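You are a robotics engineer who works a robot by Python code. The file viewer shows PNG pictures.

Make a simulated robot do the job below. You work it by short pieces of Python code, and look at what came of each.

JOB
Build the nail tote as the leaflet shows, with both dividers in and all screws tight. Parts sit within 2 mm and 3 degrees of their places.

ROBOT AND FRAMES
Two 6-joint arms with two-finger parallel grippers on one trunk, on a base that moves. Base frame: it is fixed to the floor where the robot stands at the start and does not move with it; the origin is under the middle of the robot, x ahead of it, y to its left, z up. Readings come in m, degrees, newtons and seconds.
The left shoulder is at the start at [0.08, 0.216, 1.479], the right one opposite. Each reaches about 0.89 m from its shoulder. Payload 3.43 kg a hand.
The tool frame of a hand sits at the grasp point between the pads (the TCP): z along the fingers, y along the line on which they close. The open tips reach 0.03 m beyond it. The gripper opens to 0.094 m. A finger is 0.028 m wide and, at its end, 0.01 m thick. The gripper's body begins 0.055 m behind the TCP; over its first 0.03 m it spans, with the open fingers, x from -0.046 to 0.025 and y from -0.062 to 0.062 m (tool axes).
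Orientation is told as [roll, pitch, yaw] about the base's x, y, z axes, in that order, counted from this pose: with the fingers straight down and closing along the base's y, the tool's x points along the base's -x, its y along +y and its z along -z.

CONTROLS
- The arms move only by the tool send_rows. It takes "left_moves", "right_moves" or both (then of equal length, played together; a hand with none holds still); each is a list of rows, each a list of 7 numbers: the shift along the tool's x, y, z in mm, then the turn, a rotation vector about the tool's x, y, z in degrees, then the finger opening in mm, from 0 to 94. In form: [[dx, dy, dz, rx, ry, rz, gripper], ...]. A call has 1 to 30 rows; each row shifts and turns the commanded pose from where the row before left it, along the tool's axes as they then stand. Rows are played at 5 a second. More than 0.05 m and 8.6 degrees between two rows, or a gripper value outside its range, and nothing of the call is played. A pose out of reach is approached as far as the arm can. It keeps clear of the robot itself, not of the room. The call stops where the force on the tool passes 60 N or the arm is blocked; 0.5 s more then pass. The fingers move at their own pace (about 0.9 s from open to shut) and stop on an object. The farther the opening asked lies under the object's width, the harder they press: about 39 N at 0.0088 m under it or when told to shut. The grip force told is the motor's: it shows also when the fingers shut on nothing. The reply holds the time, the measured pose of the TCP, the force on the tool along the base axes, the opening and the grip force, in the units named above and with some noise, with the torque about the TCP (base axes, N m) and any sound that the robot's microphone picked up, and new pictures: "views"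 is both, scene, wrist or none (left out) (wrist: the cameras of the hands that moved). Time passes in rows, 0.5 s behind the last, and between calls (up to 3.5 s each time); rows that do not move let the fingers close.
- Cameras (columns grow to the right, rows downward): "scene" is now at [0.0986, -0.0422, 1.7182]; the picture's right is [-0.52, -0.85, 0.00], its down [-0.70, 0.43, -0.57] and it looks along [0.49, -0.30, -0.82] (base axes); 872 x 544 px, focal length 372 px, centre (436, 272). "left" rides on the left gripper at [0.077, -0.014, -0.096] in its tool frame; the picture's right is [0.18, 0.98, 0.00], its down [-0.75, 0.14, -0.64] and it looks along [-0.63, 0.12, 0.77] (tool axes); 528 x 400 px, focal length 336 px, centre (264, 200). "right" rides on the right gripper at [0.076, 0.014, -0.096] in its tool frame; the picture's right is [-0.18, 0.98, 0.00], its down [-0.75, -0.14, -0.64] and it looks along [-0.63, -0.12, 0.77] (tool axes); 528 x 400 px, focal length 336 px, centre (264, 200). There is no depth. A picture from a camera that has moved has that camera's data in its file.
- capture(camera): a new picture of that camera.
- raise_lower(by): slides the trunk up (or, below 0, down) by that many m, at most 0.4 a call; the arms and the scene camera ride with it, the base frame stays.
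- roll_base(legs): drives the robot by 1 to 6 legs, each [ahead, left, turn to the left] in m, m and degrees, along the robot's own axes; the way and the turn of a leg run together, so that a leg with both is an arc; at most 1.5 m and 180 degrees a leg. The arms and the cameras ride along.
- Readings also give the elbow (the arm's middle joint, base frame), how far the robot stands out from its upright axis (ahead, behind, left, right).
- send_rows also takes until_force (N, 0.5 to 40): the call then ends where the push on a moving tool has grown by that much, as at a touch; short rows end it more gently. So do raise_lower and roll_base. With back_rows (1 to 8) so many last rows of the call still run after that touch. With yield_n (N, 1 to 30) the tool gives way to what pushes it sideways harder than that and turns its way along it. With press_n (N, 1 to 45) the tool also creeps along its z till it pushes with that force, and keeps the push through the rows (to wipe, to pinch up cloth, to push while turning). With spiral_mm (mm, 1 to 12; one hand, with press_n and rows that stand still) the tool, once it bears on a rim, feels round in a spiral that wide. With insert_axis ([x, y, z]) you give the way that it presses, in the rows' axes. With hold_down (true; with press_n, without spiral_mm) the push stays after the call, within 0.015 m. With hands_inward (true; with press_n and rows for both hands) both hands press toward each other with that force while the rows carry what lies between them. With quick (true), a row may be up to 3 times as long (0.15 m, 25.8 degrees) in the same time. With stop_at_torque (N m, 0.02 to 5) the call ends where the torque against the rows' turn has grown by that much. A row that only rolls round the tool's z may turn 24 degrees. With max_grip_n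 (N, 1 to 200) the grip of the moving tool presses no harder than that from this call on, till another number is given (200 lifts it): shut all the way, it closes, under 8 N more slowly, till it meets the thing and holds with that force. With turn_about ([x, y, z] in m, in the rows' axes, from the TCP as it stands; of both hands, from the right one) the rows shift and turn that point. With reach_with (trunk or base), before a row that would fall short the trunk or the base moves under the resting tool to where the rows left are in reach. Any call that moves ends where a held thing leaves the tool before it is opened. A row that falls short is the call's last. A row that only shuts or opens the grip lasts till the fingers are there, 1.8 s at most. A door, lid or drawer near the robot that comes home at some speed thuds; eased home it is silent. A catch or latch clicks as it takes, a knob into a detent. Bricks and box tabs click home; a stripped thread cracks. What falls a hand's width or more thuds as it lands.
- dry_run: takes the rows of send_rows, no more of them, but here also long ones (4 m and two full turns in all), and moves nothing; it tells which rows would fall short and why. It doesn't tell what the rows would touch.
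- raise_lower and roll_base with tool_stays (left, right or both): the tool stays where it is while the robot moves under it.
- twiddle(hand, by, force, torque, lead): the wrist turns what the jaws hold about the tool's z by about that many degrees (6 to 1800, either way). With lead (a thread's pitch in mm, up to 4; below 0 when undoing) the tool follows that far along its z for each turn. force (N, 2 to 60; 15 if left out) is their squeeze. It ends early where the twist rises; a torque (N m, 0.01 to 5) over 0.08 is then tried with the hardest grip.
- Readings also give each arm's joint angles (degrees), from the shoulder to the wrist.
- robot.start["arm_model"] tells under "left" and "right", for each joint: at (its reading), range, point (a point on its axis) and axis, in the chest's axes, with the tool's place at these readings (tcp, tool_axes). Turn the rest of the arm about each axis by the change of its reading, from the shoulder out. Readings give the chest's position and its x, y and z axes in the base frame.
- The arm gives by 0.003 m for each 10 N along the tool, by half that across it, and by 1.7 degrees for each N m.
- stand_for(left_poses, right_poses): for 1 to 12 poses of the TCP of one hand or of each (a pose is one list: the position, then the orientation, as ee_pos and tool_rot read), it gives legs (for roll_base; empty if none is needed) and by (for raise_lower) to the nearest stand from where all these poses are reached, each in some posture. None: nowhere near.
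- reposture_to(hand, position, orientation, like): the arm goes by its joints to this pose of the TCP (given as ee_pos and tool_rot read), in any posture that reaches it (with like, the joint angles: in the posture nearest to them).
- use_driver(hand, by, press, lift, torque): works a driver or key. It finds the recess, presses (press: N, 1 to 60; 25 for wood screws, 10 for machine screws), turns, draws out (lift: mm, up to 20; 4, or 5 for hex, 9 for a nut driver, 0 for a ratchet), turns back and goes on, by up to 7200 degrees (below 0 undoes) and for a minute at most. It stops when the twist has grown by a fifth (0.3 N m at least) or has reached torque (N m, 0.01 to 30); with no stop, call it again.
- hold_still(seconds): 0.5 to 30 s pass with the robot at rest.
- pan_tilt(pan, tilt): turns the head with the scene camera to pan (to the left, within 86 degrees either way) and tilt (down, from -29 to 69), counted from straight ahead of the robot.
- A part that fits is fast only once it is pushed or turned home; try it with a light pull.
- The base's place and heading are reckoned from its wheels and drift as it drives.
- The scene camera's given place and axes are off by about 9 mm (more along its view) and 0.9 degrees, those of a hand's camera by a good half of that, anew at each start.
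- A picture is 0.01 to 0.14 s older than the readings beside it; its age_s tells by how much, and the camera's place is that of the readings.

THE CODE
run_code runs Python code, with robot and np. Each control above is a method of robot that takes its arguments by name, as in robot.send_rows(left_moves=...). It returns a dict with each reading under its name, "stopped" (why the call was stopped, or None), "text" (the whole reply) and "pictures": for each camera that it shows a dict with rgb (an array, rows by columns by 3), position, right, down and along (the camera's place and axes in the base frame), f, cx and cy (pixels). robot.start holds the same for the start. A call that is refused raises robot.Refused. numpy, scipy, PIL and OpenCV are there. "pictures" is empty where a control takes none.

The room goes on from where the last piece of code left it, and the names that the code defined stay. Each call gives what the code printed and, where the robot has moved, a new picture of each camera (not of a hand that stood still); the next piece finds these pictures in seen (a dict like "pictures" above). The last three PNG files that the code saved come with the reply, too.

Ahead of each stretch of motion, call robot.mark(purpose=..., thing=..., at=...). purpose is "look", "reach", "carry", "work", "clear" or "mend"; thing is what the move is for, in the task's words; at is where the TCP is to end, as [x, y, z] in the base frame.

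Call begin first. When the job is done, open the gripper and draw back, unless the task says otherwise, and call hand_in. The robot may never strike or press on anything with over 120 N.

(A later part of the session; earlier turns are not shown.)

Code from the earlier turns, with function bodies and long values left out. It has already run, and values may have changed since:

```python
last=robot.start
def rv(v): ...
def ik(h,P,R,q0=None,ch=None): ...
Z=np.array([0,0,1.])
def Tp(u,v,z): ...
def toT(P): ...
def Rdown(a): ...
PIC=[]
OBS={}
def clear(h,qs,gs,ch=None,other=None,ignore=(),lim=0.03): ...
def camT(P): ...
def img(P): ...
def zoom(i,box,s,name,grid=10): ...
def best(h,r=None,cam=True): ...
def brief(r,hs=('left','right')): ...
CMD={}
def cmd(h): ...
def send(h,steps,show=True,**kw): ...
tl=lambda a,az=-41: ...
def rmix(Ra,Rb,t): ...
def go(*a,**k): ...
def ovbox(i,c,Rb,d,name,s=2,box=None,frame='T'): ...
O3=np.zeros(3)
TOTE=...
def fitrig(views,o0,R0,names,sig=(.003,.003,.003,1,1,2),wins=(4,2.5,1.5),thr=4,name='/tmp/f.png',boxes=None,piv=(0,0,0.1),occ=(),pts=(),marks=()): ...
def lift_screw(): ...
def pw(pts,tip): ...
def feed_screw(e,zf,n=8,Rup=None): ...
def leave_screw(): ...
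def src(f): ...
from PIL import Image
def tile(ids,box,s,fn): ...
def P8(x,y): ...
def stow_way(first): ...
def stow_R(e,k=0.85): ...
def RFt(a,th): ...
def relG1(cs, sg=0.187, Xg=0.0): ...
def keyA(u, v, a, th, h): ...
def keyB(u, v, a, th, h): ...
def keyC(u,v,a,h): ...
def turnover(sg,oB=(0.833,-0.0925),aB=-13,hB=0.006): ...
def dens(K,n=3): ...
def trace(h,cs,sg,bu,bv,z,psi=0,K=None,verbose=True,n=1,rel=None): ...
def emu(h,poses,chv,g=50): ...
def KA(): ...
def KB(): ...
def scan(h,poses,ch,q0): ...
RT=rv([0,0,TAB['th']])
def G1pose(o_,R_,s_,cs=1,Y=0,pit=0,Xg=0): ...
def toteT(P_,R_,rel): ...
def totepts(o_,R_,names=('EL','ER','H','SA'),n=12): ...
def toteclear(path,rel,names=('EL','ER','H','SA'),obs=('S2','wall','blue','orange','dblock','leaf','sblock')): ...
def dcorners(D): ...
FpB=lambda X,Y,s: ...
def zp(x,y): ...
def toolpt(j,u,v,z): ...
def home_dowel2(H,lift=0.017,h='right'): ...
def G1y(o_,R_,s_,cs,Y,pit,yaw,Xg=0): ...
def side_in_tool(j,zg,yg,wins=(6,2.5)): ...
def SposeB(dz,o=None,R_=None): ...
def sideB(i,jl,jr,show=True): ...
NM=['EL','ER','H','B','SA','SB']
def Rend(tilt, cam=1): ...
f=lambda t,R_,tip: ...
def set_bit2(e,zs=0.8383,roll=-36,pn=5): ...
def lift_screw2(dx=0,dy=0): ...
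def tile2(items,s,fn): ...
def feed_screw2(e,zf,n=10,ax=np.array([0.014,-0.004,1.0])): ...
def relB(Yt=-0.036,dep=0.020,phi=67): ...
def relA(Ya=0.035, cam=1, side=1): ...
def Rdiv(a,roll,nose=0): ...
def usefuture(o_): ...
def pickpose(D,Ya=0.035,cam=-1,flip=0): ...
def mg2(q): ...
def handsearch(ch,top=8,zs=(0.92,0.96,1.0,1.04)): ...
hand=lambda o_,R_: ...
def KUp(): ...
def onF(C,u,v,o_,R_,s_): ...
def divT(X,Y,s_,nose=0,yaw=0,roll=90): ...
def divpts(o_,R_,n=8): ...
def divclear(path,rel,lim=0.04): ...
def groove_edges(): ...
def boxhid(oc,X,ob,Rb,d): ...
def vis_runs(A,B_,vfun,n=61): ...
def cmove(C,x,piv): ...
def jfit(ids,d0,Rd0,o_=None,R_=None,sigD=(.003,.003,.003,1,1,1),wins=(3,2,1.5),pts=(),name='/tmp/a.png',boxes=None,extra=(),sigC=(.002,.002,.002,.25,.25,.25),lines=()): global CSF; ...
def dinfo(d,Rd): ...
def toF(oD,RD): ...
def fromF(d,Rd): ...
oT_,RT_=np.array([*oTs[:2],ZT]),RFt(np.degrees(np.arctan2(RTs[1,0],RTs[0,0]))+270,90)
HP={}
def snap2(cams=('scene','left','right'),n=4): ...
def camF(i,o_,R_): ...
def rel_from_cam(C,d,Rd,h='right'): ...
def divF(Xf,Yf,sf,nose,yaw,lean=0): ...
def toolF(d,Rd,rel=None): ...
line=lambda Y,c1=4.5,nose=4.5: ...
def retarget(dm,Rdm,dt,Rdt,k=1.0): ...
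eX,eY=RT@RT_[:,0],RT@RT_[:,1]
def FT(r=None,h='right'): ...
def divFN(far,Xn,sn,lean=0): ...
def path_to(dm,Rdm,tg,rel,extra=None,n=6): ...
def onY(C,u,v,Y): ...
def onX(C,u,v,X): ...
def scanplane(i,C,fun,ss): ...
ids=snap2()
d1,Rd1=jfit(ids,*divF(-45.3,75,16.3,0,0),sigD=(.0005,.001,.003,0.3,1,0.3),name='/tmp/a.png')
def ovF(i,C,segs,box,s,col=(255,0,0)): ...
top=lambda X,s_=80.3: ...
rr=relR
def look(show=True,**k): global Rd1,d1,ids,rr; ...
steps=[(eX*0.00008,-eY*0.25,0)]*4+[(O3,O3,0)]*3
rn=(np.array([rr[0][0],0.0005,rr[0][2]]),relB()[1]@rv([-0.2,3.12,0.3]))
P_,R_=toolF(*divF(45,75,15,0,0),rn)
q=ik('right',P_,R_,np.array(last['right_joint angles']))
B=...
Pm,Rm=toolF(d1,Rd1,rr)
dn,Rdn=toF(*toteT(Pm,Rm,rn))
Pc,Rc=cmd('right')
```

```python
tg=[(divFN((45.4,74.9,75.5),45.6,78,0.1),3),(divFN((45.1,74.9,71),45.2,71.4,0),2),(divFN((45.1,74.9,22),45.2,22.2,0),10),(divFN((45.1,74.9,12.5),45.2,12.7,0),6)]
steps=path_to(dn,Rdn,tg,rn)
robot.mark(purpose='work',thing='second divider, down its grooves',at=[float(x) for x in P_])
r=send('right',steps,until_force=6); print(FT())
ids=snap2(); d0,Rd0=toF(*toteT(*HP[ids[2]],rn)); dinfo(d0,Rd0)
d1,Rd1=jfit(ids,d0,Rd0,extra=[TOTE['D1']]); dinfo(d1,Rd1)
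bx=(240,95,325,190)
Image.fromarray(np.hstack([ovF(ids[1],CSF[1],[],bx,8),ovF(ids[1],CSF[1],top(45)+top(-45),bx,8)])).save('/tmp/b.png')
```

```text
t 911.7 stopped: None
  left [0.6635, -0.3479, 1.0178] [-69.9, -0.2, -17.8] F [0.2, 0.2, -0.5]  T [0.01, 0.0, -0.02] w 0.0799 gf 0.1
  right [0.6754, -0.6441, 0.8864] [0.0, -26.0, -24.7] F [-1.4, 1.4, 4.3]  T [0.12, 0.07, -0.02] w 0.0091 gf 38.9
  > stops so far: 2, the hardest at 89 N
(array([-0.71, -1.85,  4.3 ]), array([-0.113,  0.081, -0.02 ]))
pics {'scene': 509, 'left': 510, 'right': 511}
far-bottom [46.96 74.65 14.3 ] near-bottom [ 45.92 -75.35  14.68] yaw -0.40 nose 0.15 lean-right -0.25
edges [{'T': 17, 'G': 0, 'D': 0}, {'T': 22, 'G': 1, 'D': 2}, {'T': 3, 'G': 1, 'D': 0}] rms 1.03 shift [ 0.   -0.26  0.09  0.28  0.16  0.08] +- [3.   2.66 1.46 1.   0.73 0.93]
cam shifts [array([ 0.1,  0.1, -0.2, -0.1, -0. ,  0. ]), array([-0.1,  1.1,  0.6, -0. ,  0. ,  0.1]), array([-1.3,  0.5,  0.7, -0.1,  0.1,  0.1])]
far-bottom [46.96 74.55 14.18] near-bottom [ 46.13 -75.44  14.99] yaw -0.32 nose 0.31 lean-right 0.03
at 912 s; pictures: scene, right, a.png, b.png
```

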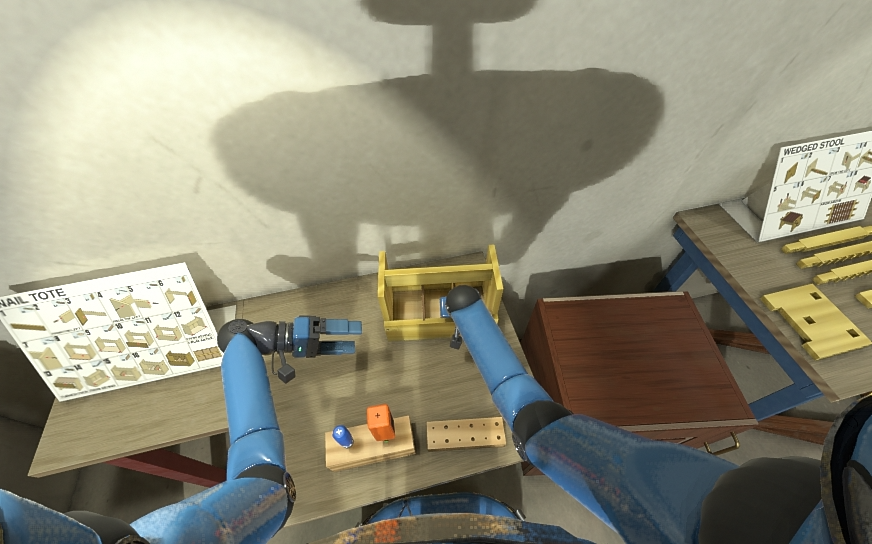

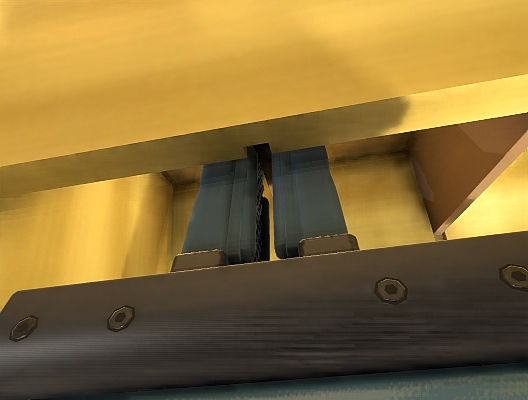

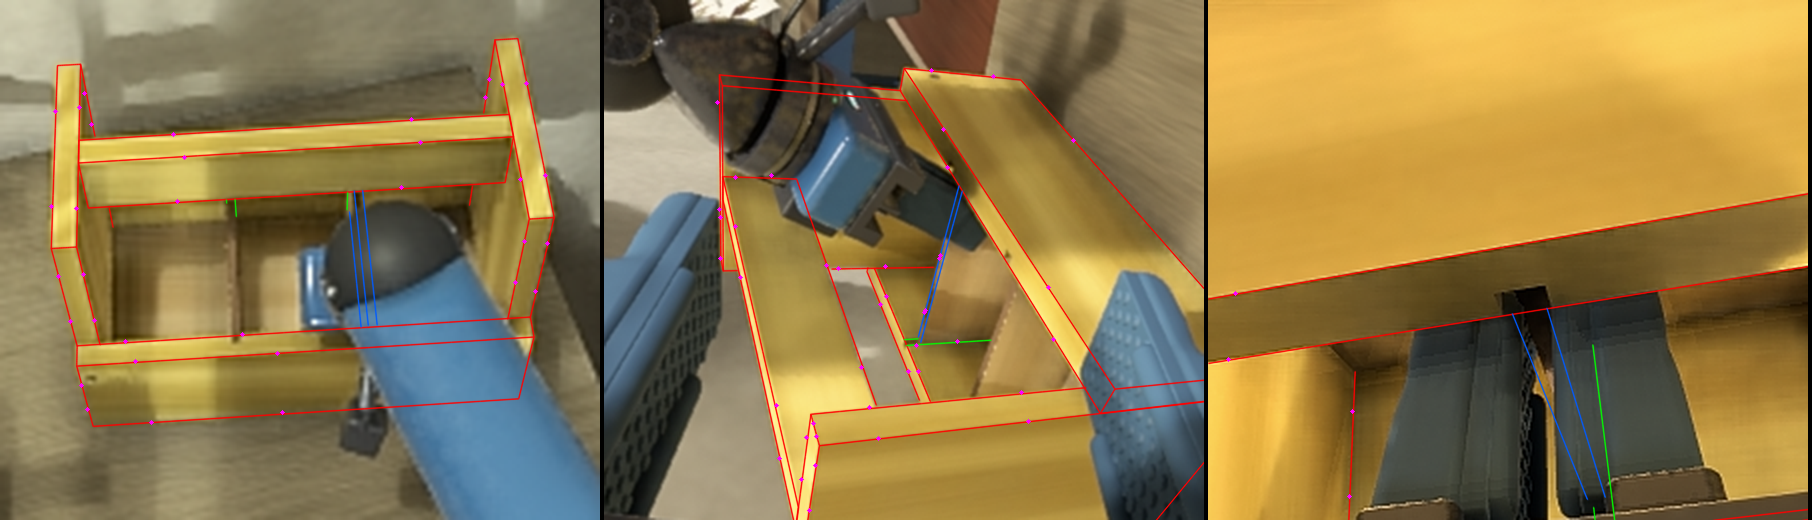

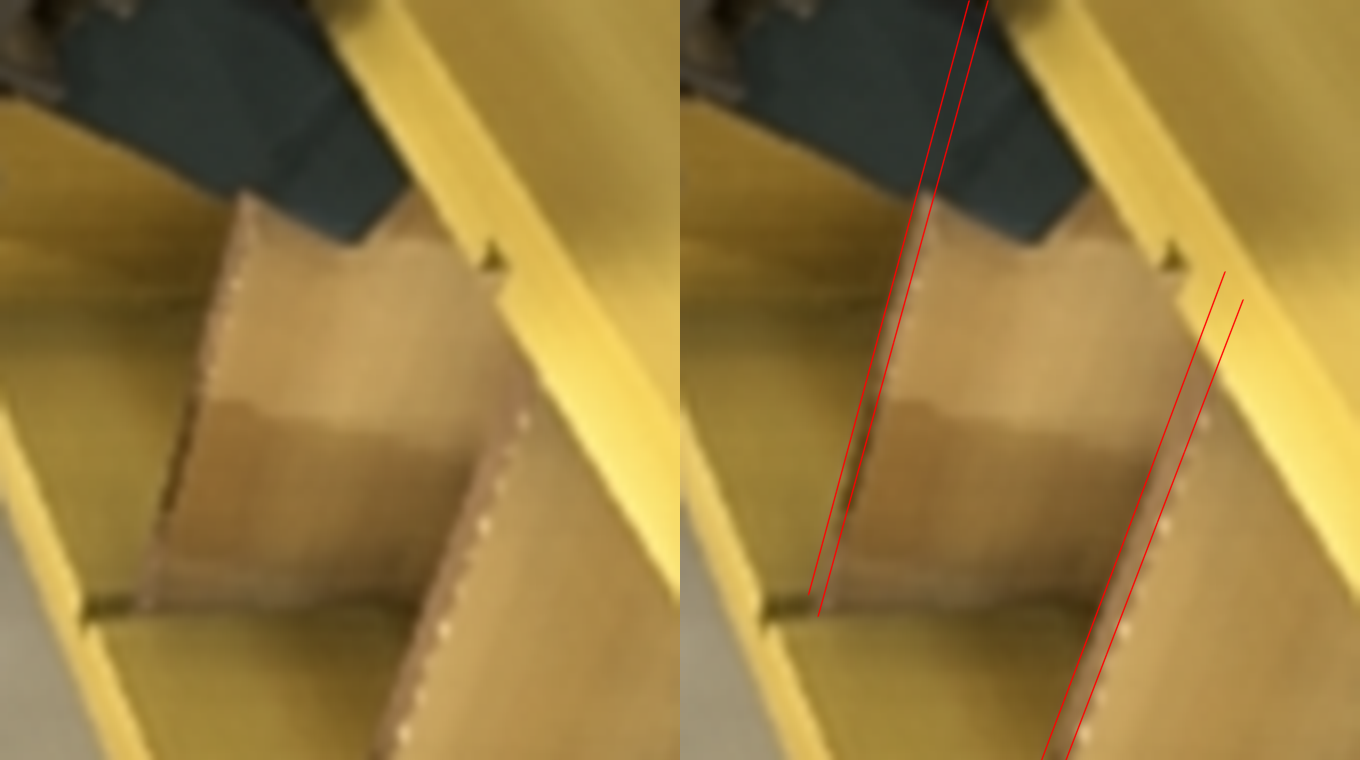

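```python
pR,RRc=best('right'); pL,RLc=best('left')
PRp=Tp(0.655,-0.425,1.075); RRp=tl(18,-10)@Rdown(-10)
robot.mark(purpose='clear',thing='second divider and tote',at=[float(x) for x in PRp])
r=send('right',[(O3,O3,28)]); CMD.clear()
pR,RRc=best('right')
WR=[(pR-RRc[:,2]*0.08,RRc,32),(PRp,RRp,90)]
WL=[(Tp(0.655,-0.14,1.03),rmix(RLc,Rdown(-15),0.3),90)]
pp=go(left=WL,right=WR,blend=0.45,dry=True)
r=go(left=WL,right=WR,blend=0.45,show=False); brief(r)
ids=snap2(n=5)
zoom(ids[0],(365,235,515,365),6,'/tmp/a.png',False);
```

```text
t 912.9 stopped: None
  left [0.664, -0.3482, 1.0175] [-69.9, -0.2, -17.8] F [-0.9, -0.3, 0.0] [-0.2, -0.28, 0.05] T [-0.01, 0.02, -0.02] w 0.0799 gf 0.1
  right [0.6757, -0.6442, 0.8859] [-0.1, -26.0, -24.6] F [0.6, 0.2, -0.1] [-0.2, 0.04, 0.18] T [-0.02, 0.0, 0.01] w 0.0282 gf 0.2
  > stops so far: 2, the hardest at 89 N
left rows 8 min margin -1.0 max step 4.2 end [  27.   -0.    0.  104.   51. -116.   -7.]
right rows 8 min margin 9.0 max step 10.8 end [ -27.    4.    0.  119.   -8. -106.   24.]
  near: {'f_EL': (0.026, 'body', 0), 'f_SA': (0.008, 'finger', 0)}
left hand would fall short: row 8 (row 8: joint 5 at its end (1 is at the shoulder); short by 0.005 m and 1.0 degrees; no clear posture reaches the last pose from here; it does with the base 0.071 m ahead and 0.071 to the left; it does with the tool turned by [14.0, -5.0, 0.0] degrees about the base axes; with reach_with the robot looks for a place from which the rows are in reach)
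Traceback (most recent call last):
  File "code491", line 9, in <module>
    r=go(left=WL,right=WR,blend=0.45,show=False); brief(r)
  File "code166", line 4, in go
    n0=len(LOG); out=_go0(*a,**k)
                     ~~~~^^^^^^^^
  File "code49", line 44, in go
    if not ok and not force: raise RuntimeError('path not ok')
                             ^^^^^^^^^^^^^^^^^^^^^^^^^^^^^^^^^
RuntimeError: path not ok
at 913 s; pictures: scene, right
```

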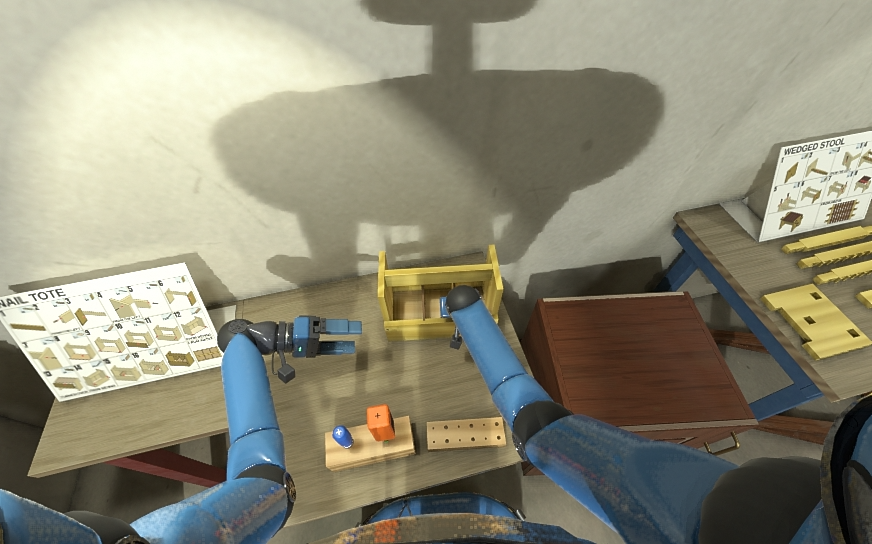

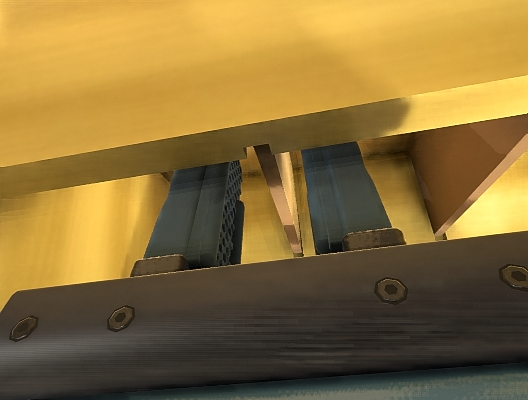

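```python
r=go(right=WR,blend=0.45)
ids=snap2(n=5)
zoom(ids[0],(365,235,515,365),6,'/tmp/a.png',False)
a=np.clip(img(PIC[ids[2]]),0,255).astype(np.uint8); Image.fromarray(a).rotate(180).resize((1320,1000),Image.BICUBIC).save('/tmp/b.png')
zoom(ids[1],(140,20,440,280),4,'/tmp/c.png',False);
```

```text
right rows 8 min margin 9.0 max step 10.8 end [ -27.    4.    0.  119.   -8. -106.   24.]
  near: {'f_EL': (0.026, 'body', 0), 'f_SA': (0.008, 'finger', 0)}
t 915.0 stopped: None
  left [0.6637, -0.3481, 1.0177] [-69.9, -0.2, -17.8] F [0.1, 0.1, 0.0]  T [0.01, -0.03, 0.01] w 0.0799 gf 0.0
  right [0.5401, -0.5562, 1.0722] [0.1, -18.4, -23.9] F [1.0, 1.3, 0.1]  T [0.02, -0.02, 0.01] w 0.0902 gf 0.0
  > stops so far: 2, the hardest at 89 N
   right T [ 0.6536 -0.4265  1.0714] err mm [-1.7 -1.1 -3.6] deg 0.40
pics {'scene': 512, 'left': 513, 'right': 514}
at 915 s; pictures: scene, right, a.png, b.png, c.png
```

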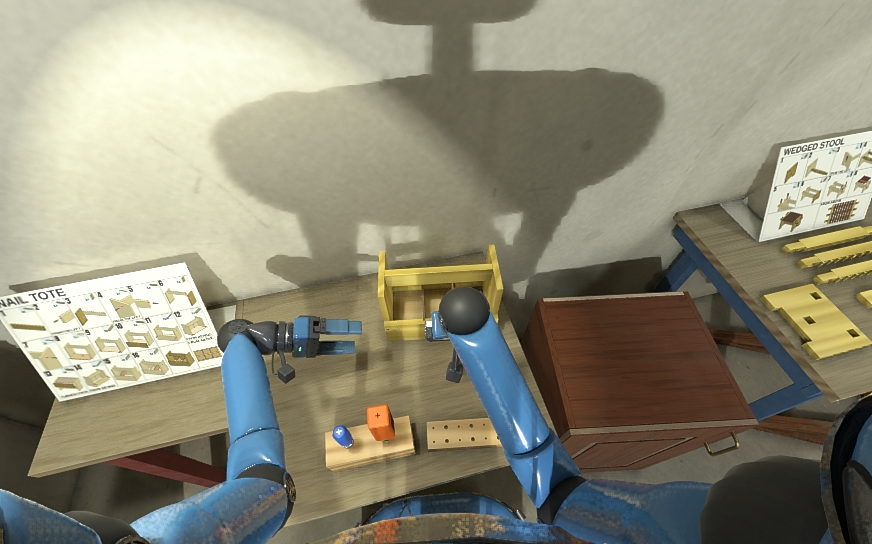

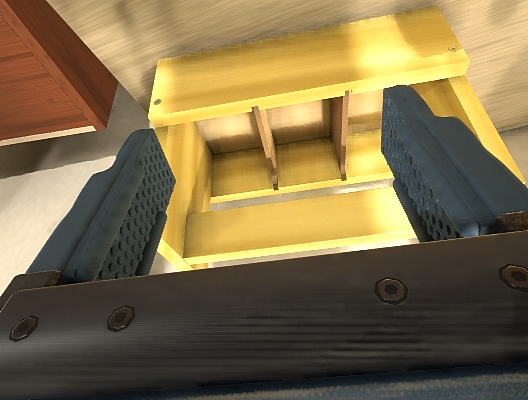

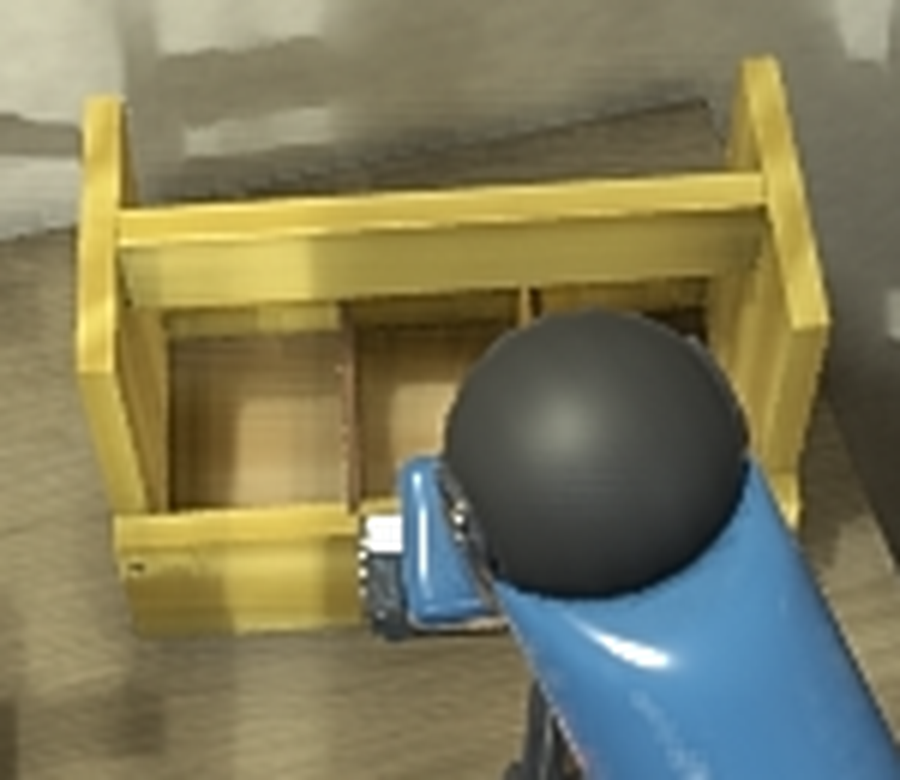

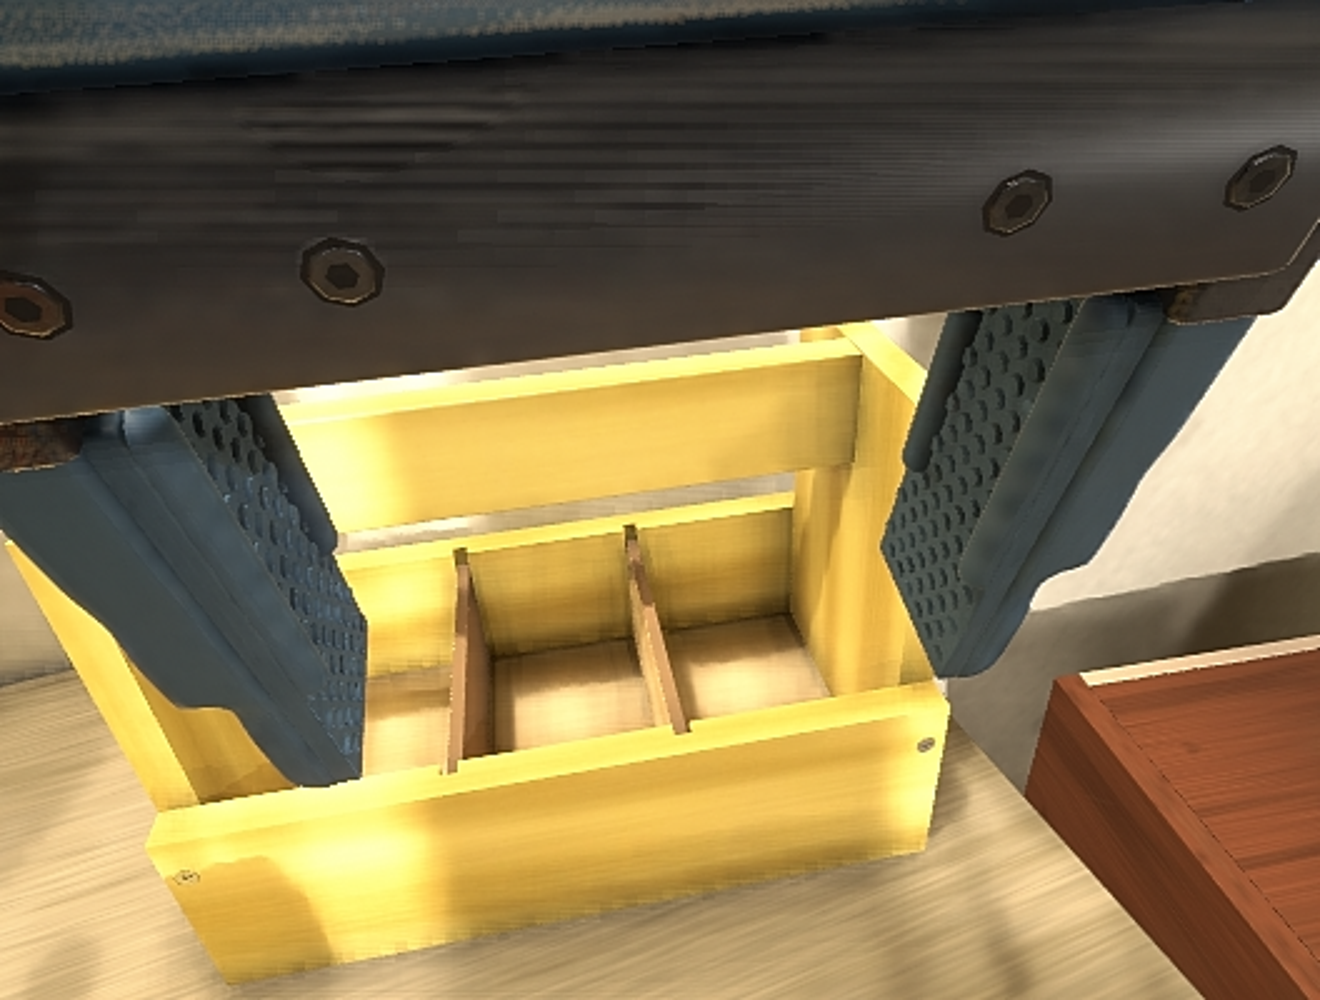

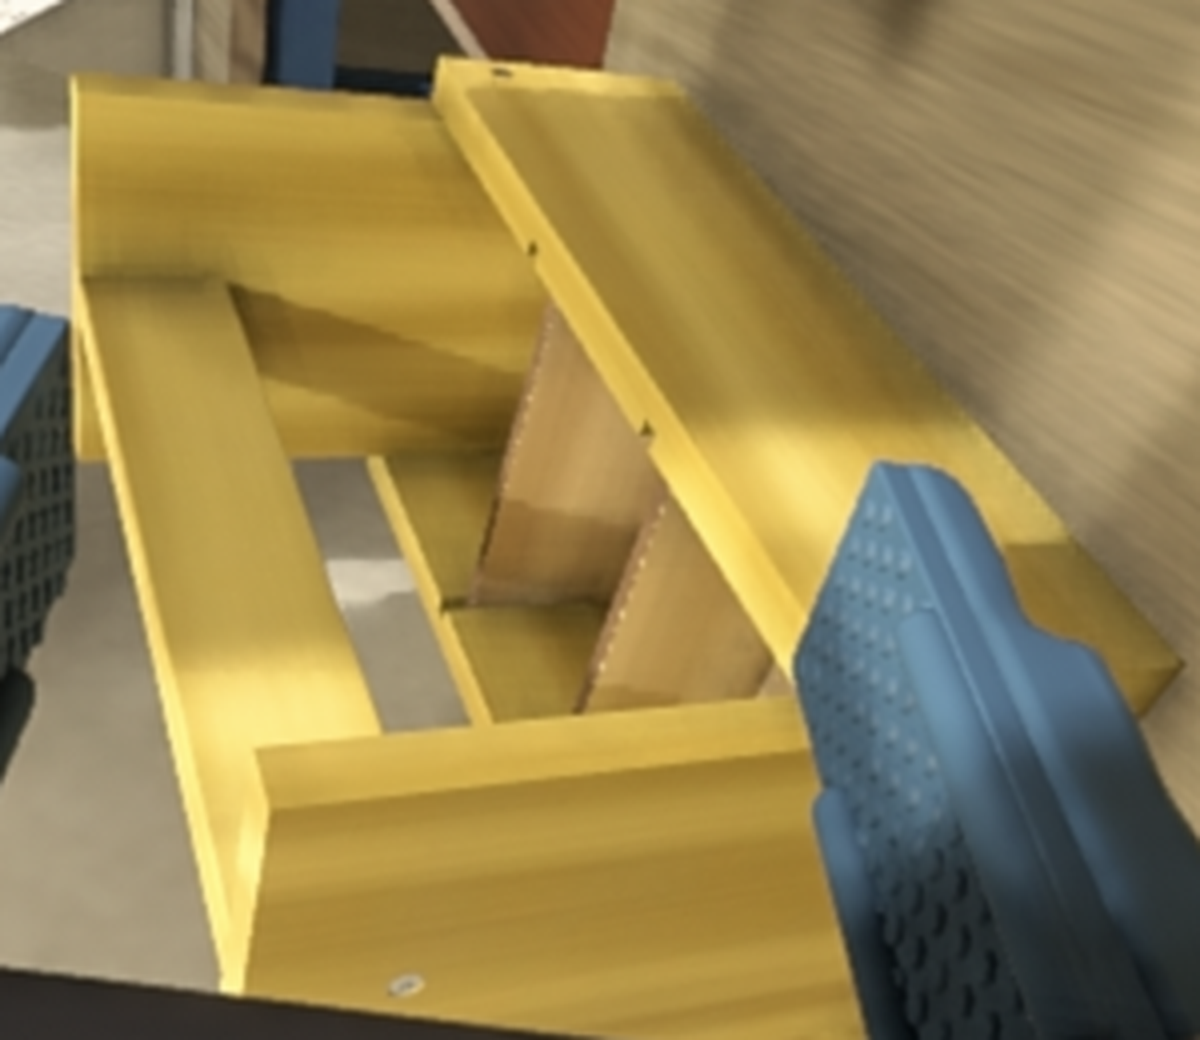

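```python
TOTE['D2']=(np.array([0.045,0,0.0483]),np.array([0.006,0.150,0.064]))
oR,RRt=fitrig([(PIC[ids[2]],camT(PIC[ids[2]]))],oT_,RT_,NM,sig=(.004,.004,.004,0.5,0.5,0.7),occ=('D1','D2'),name=None)
oL,RLt=fitrig([(PIC[ids[1]],camT(PIC[ids[1]]))],oT_,RT_,NM,sig=(.004,.004,.004,0.5,0.5,0.7),occ=('D1','D2'),name=None)
def camF0(i,o_,R_):
    C=camT(PIC[i]); return dict(C,position=R_.T@(C['position']-o_),right=R_.T@C['right'],down=R_.T@C['down'],along=R_.T@C['along'])
CR,CL=camF0(ids[2],oR,RRt),camF0(ids[1],oL,RLt)
segs=top(45)+top(-45)+[((X-3,70,80.3),(X+3,70,80.3)) for X in (45,-45)]+[((42,70,16.3),(42,20,16.3)),((-42,70,16.3),(-42,20,16.3))]
a=np.hstack([ovF(ids[2],CR,[],(240,80,370,200),6),ovF(ids[2],CR,segs,(240,80,370,200),6)]); Image.fromarray(a).save('/tmp/a.png')
a=np.hstack([ovF(ids[1],CL,[],(240,80,340,205),6),ovF(ids[1],CL,top(45)+top(-45),(240,80,340,205),6)]); Image.fromarray(a).save('/tmp/b.png')
names=('dblock','sblock','blue','orange')
ovbox(ids[0],[np.array(OBS[n][0]) for n in names],[rv([0,0,OBS[n][2]]) for n in names],[2*np.array(OBS[n][1]) for n in names],'/tmp/c.png',s=5,box=(300,380,540,490))
print(last['text'][-420:])
```

```text
edges [17] rms 0.89 shift mm/deg [ 2.15  1.   -1.34 -0.05 -0.35 -0.25] +- [0.09 0.13 0.15 0.09 0.09 0.1 ]
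edges [20] rms 1.07 shift mm/deg [ 0.01  1.04 -0.84  0.02 -0.   -0.15] +- [0.29 0.2  0.15 0.08 0.05 0.05]
: [0.1935, -0.5468, 1.1306]
right joints allow a turn about the tool's z of: [140.0, -190.0]
trunk travel left (down, up): [-0.822, 0.018]
robot x, y, heading: [0.1471, -0.3214, -23.7]
stands out: [0.522, 0.392, 0.426, 0.376]
chest position: [0.1508, -0.3207, 1.4887]
chest axes: [[0.9151, -0.4031, 0.0001], [0.4031, 0.9151, 0.0], [-0.0001, 0.0001, 1.0]]
head pan, tilt: [-4.0, 54.0]
stops so far: 2, the hardest at 89 N
at 915 s; pictures: a.png, b.png, c.png
```

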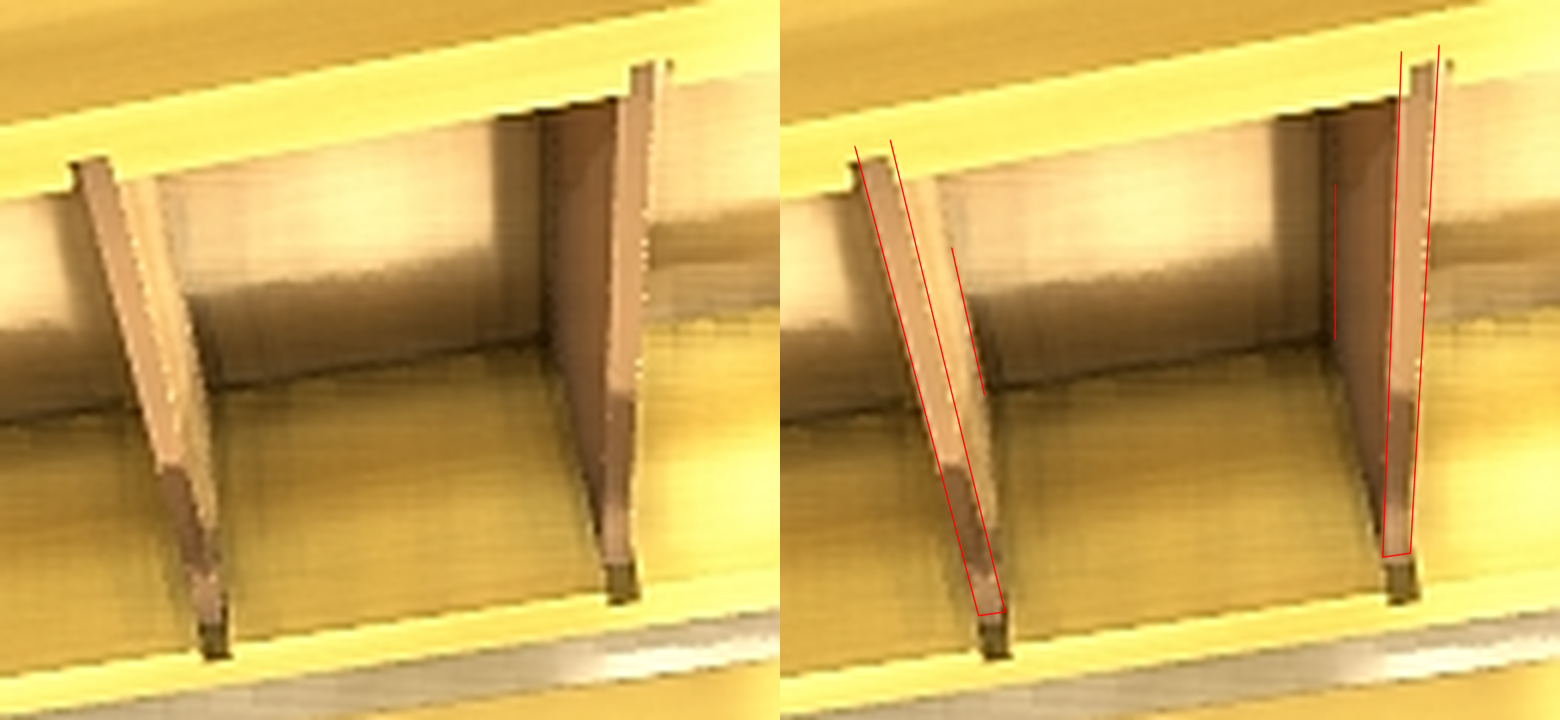

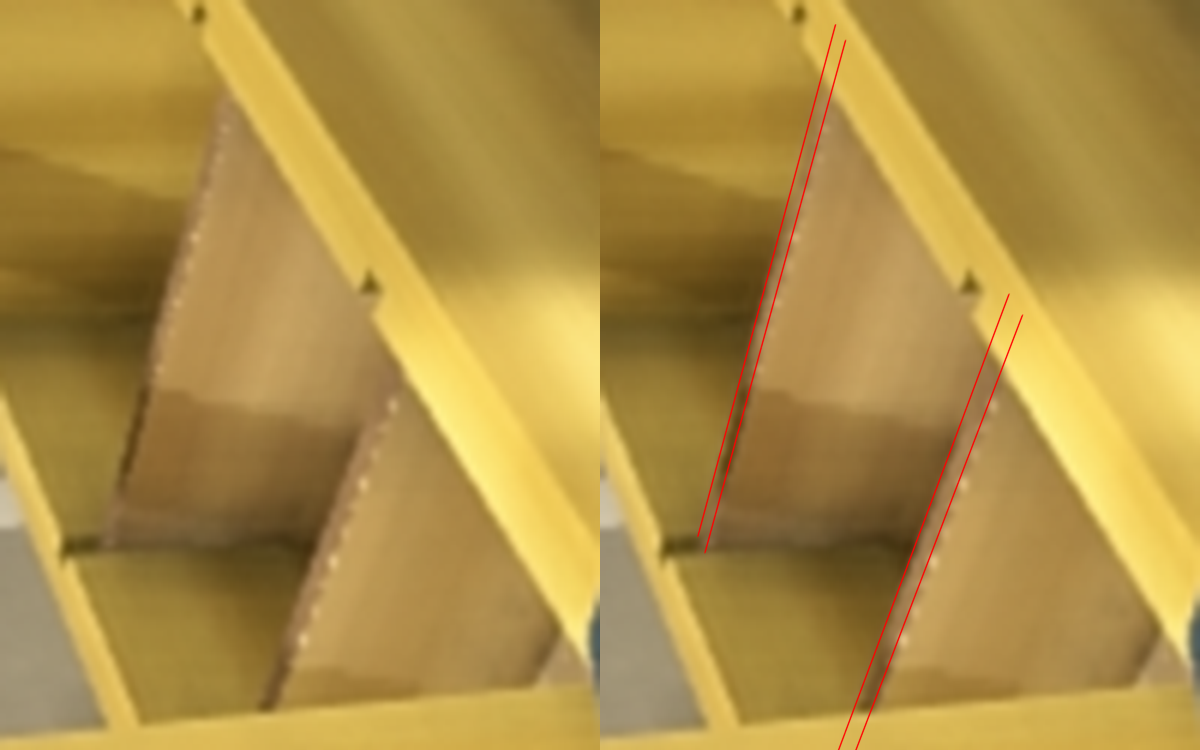

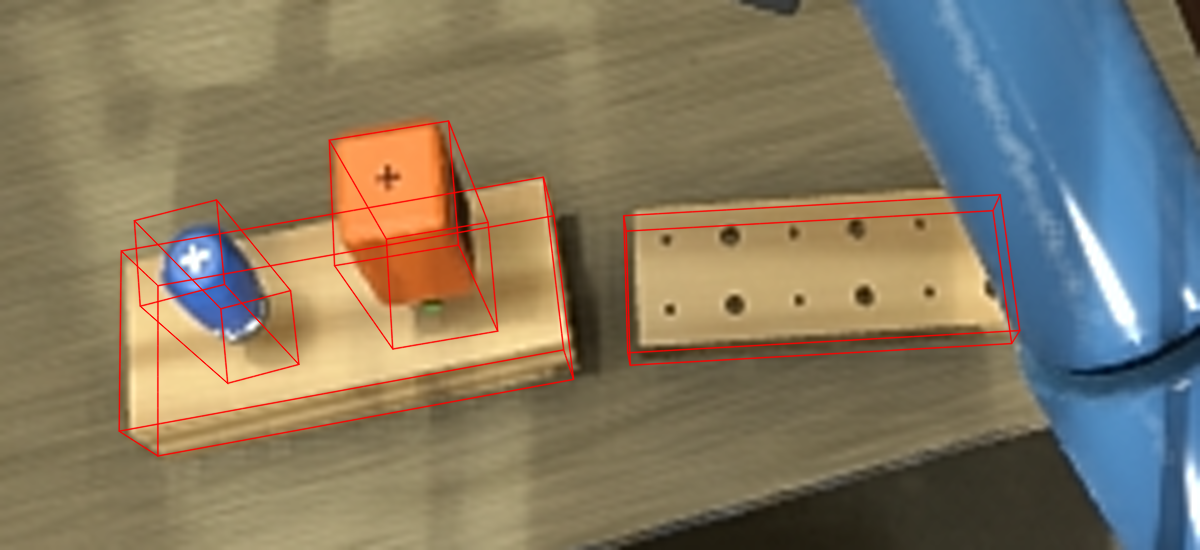

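Request:
hand_in()

```text
Handed in.
```

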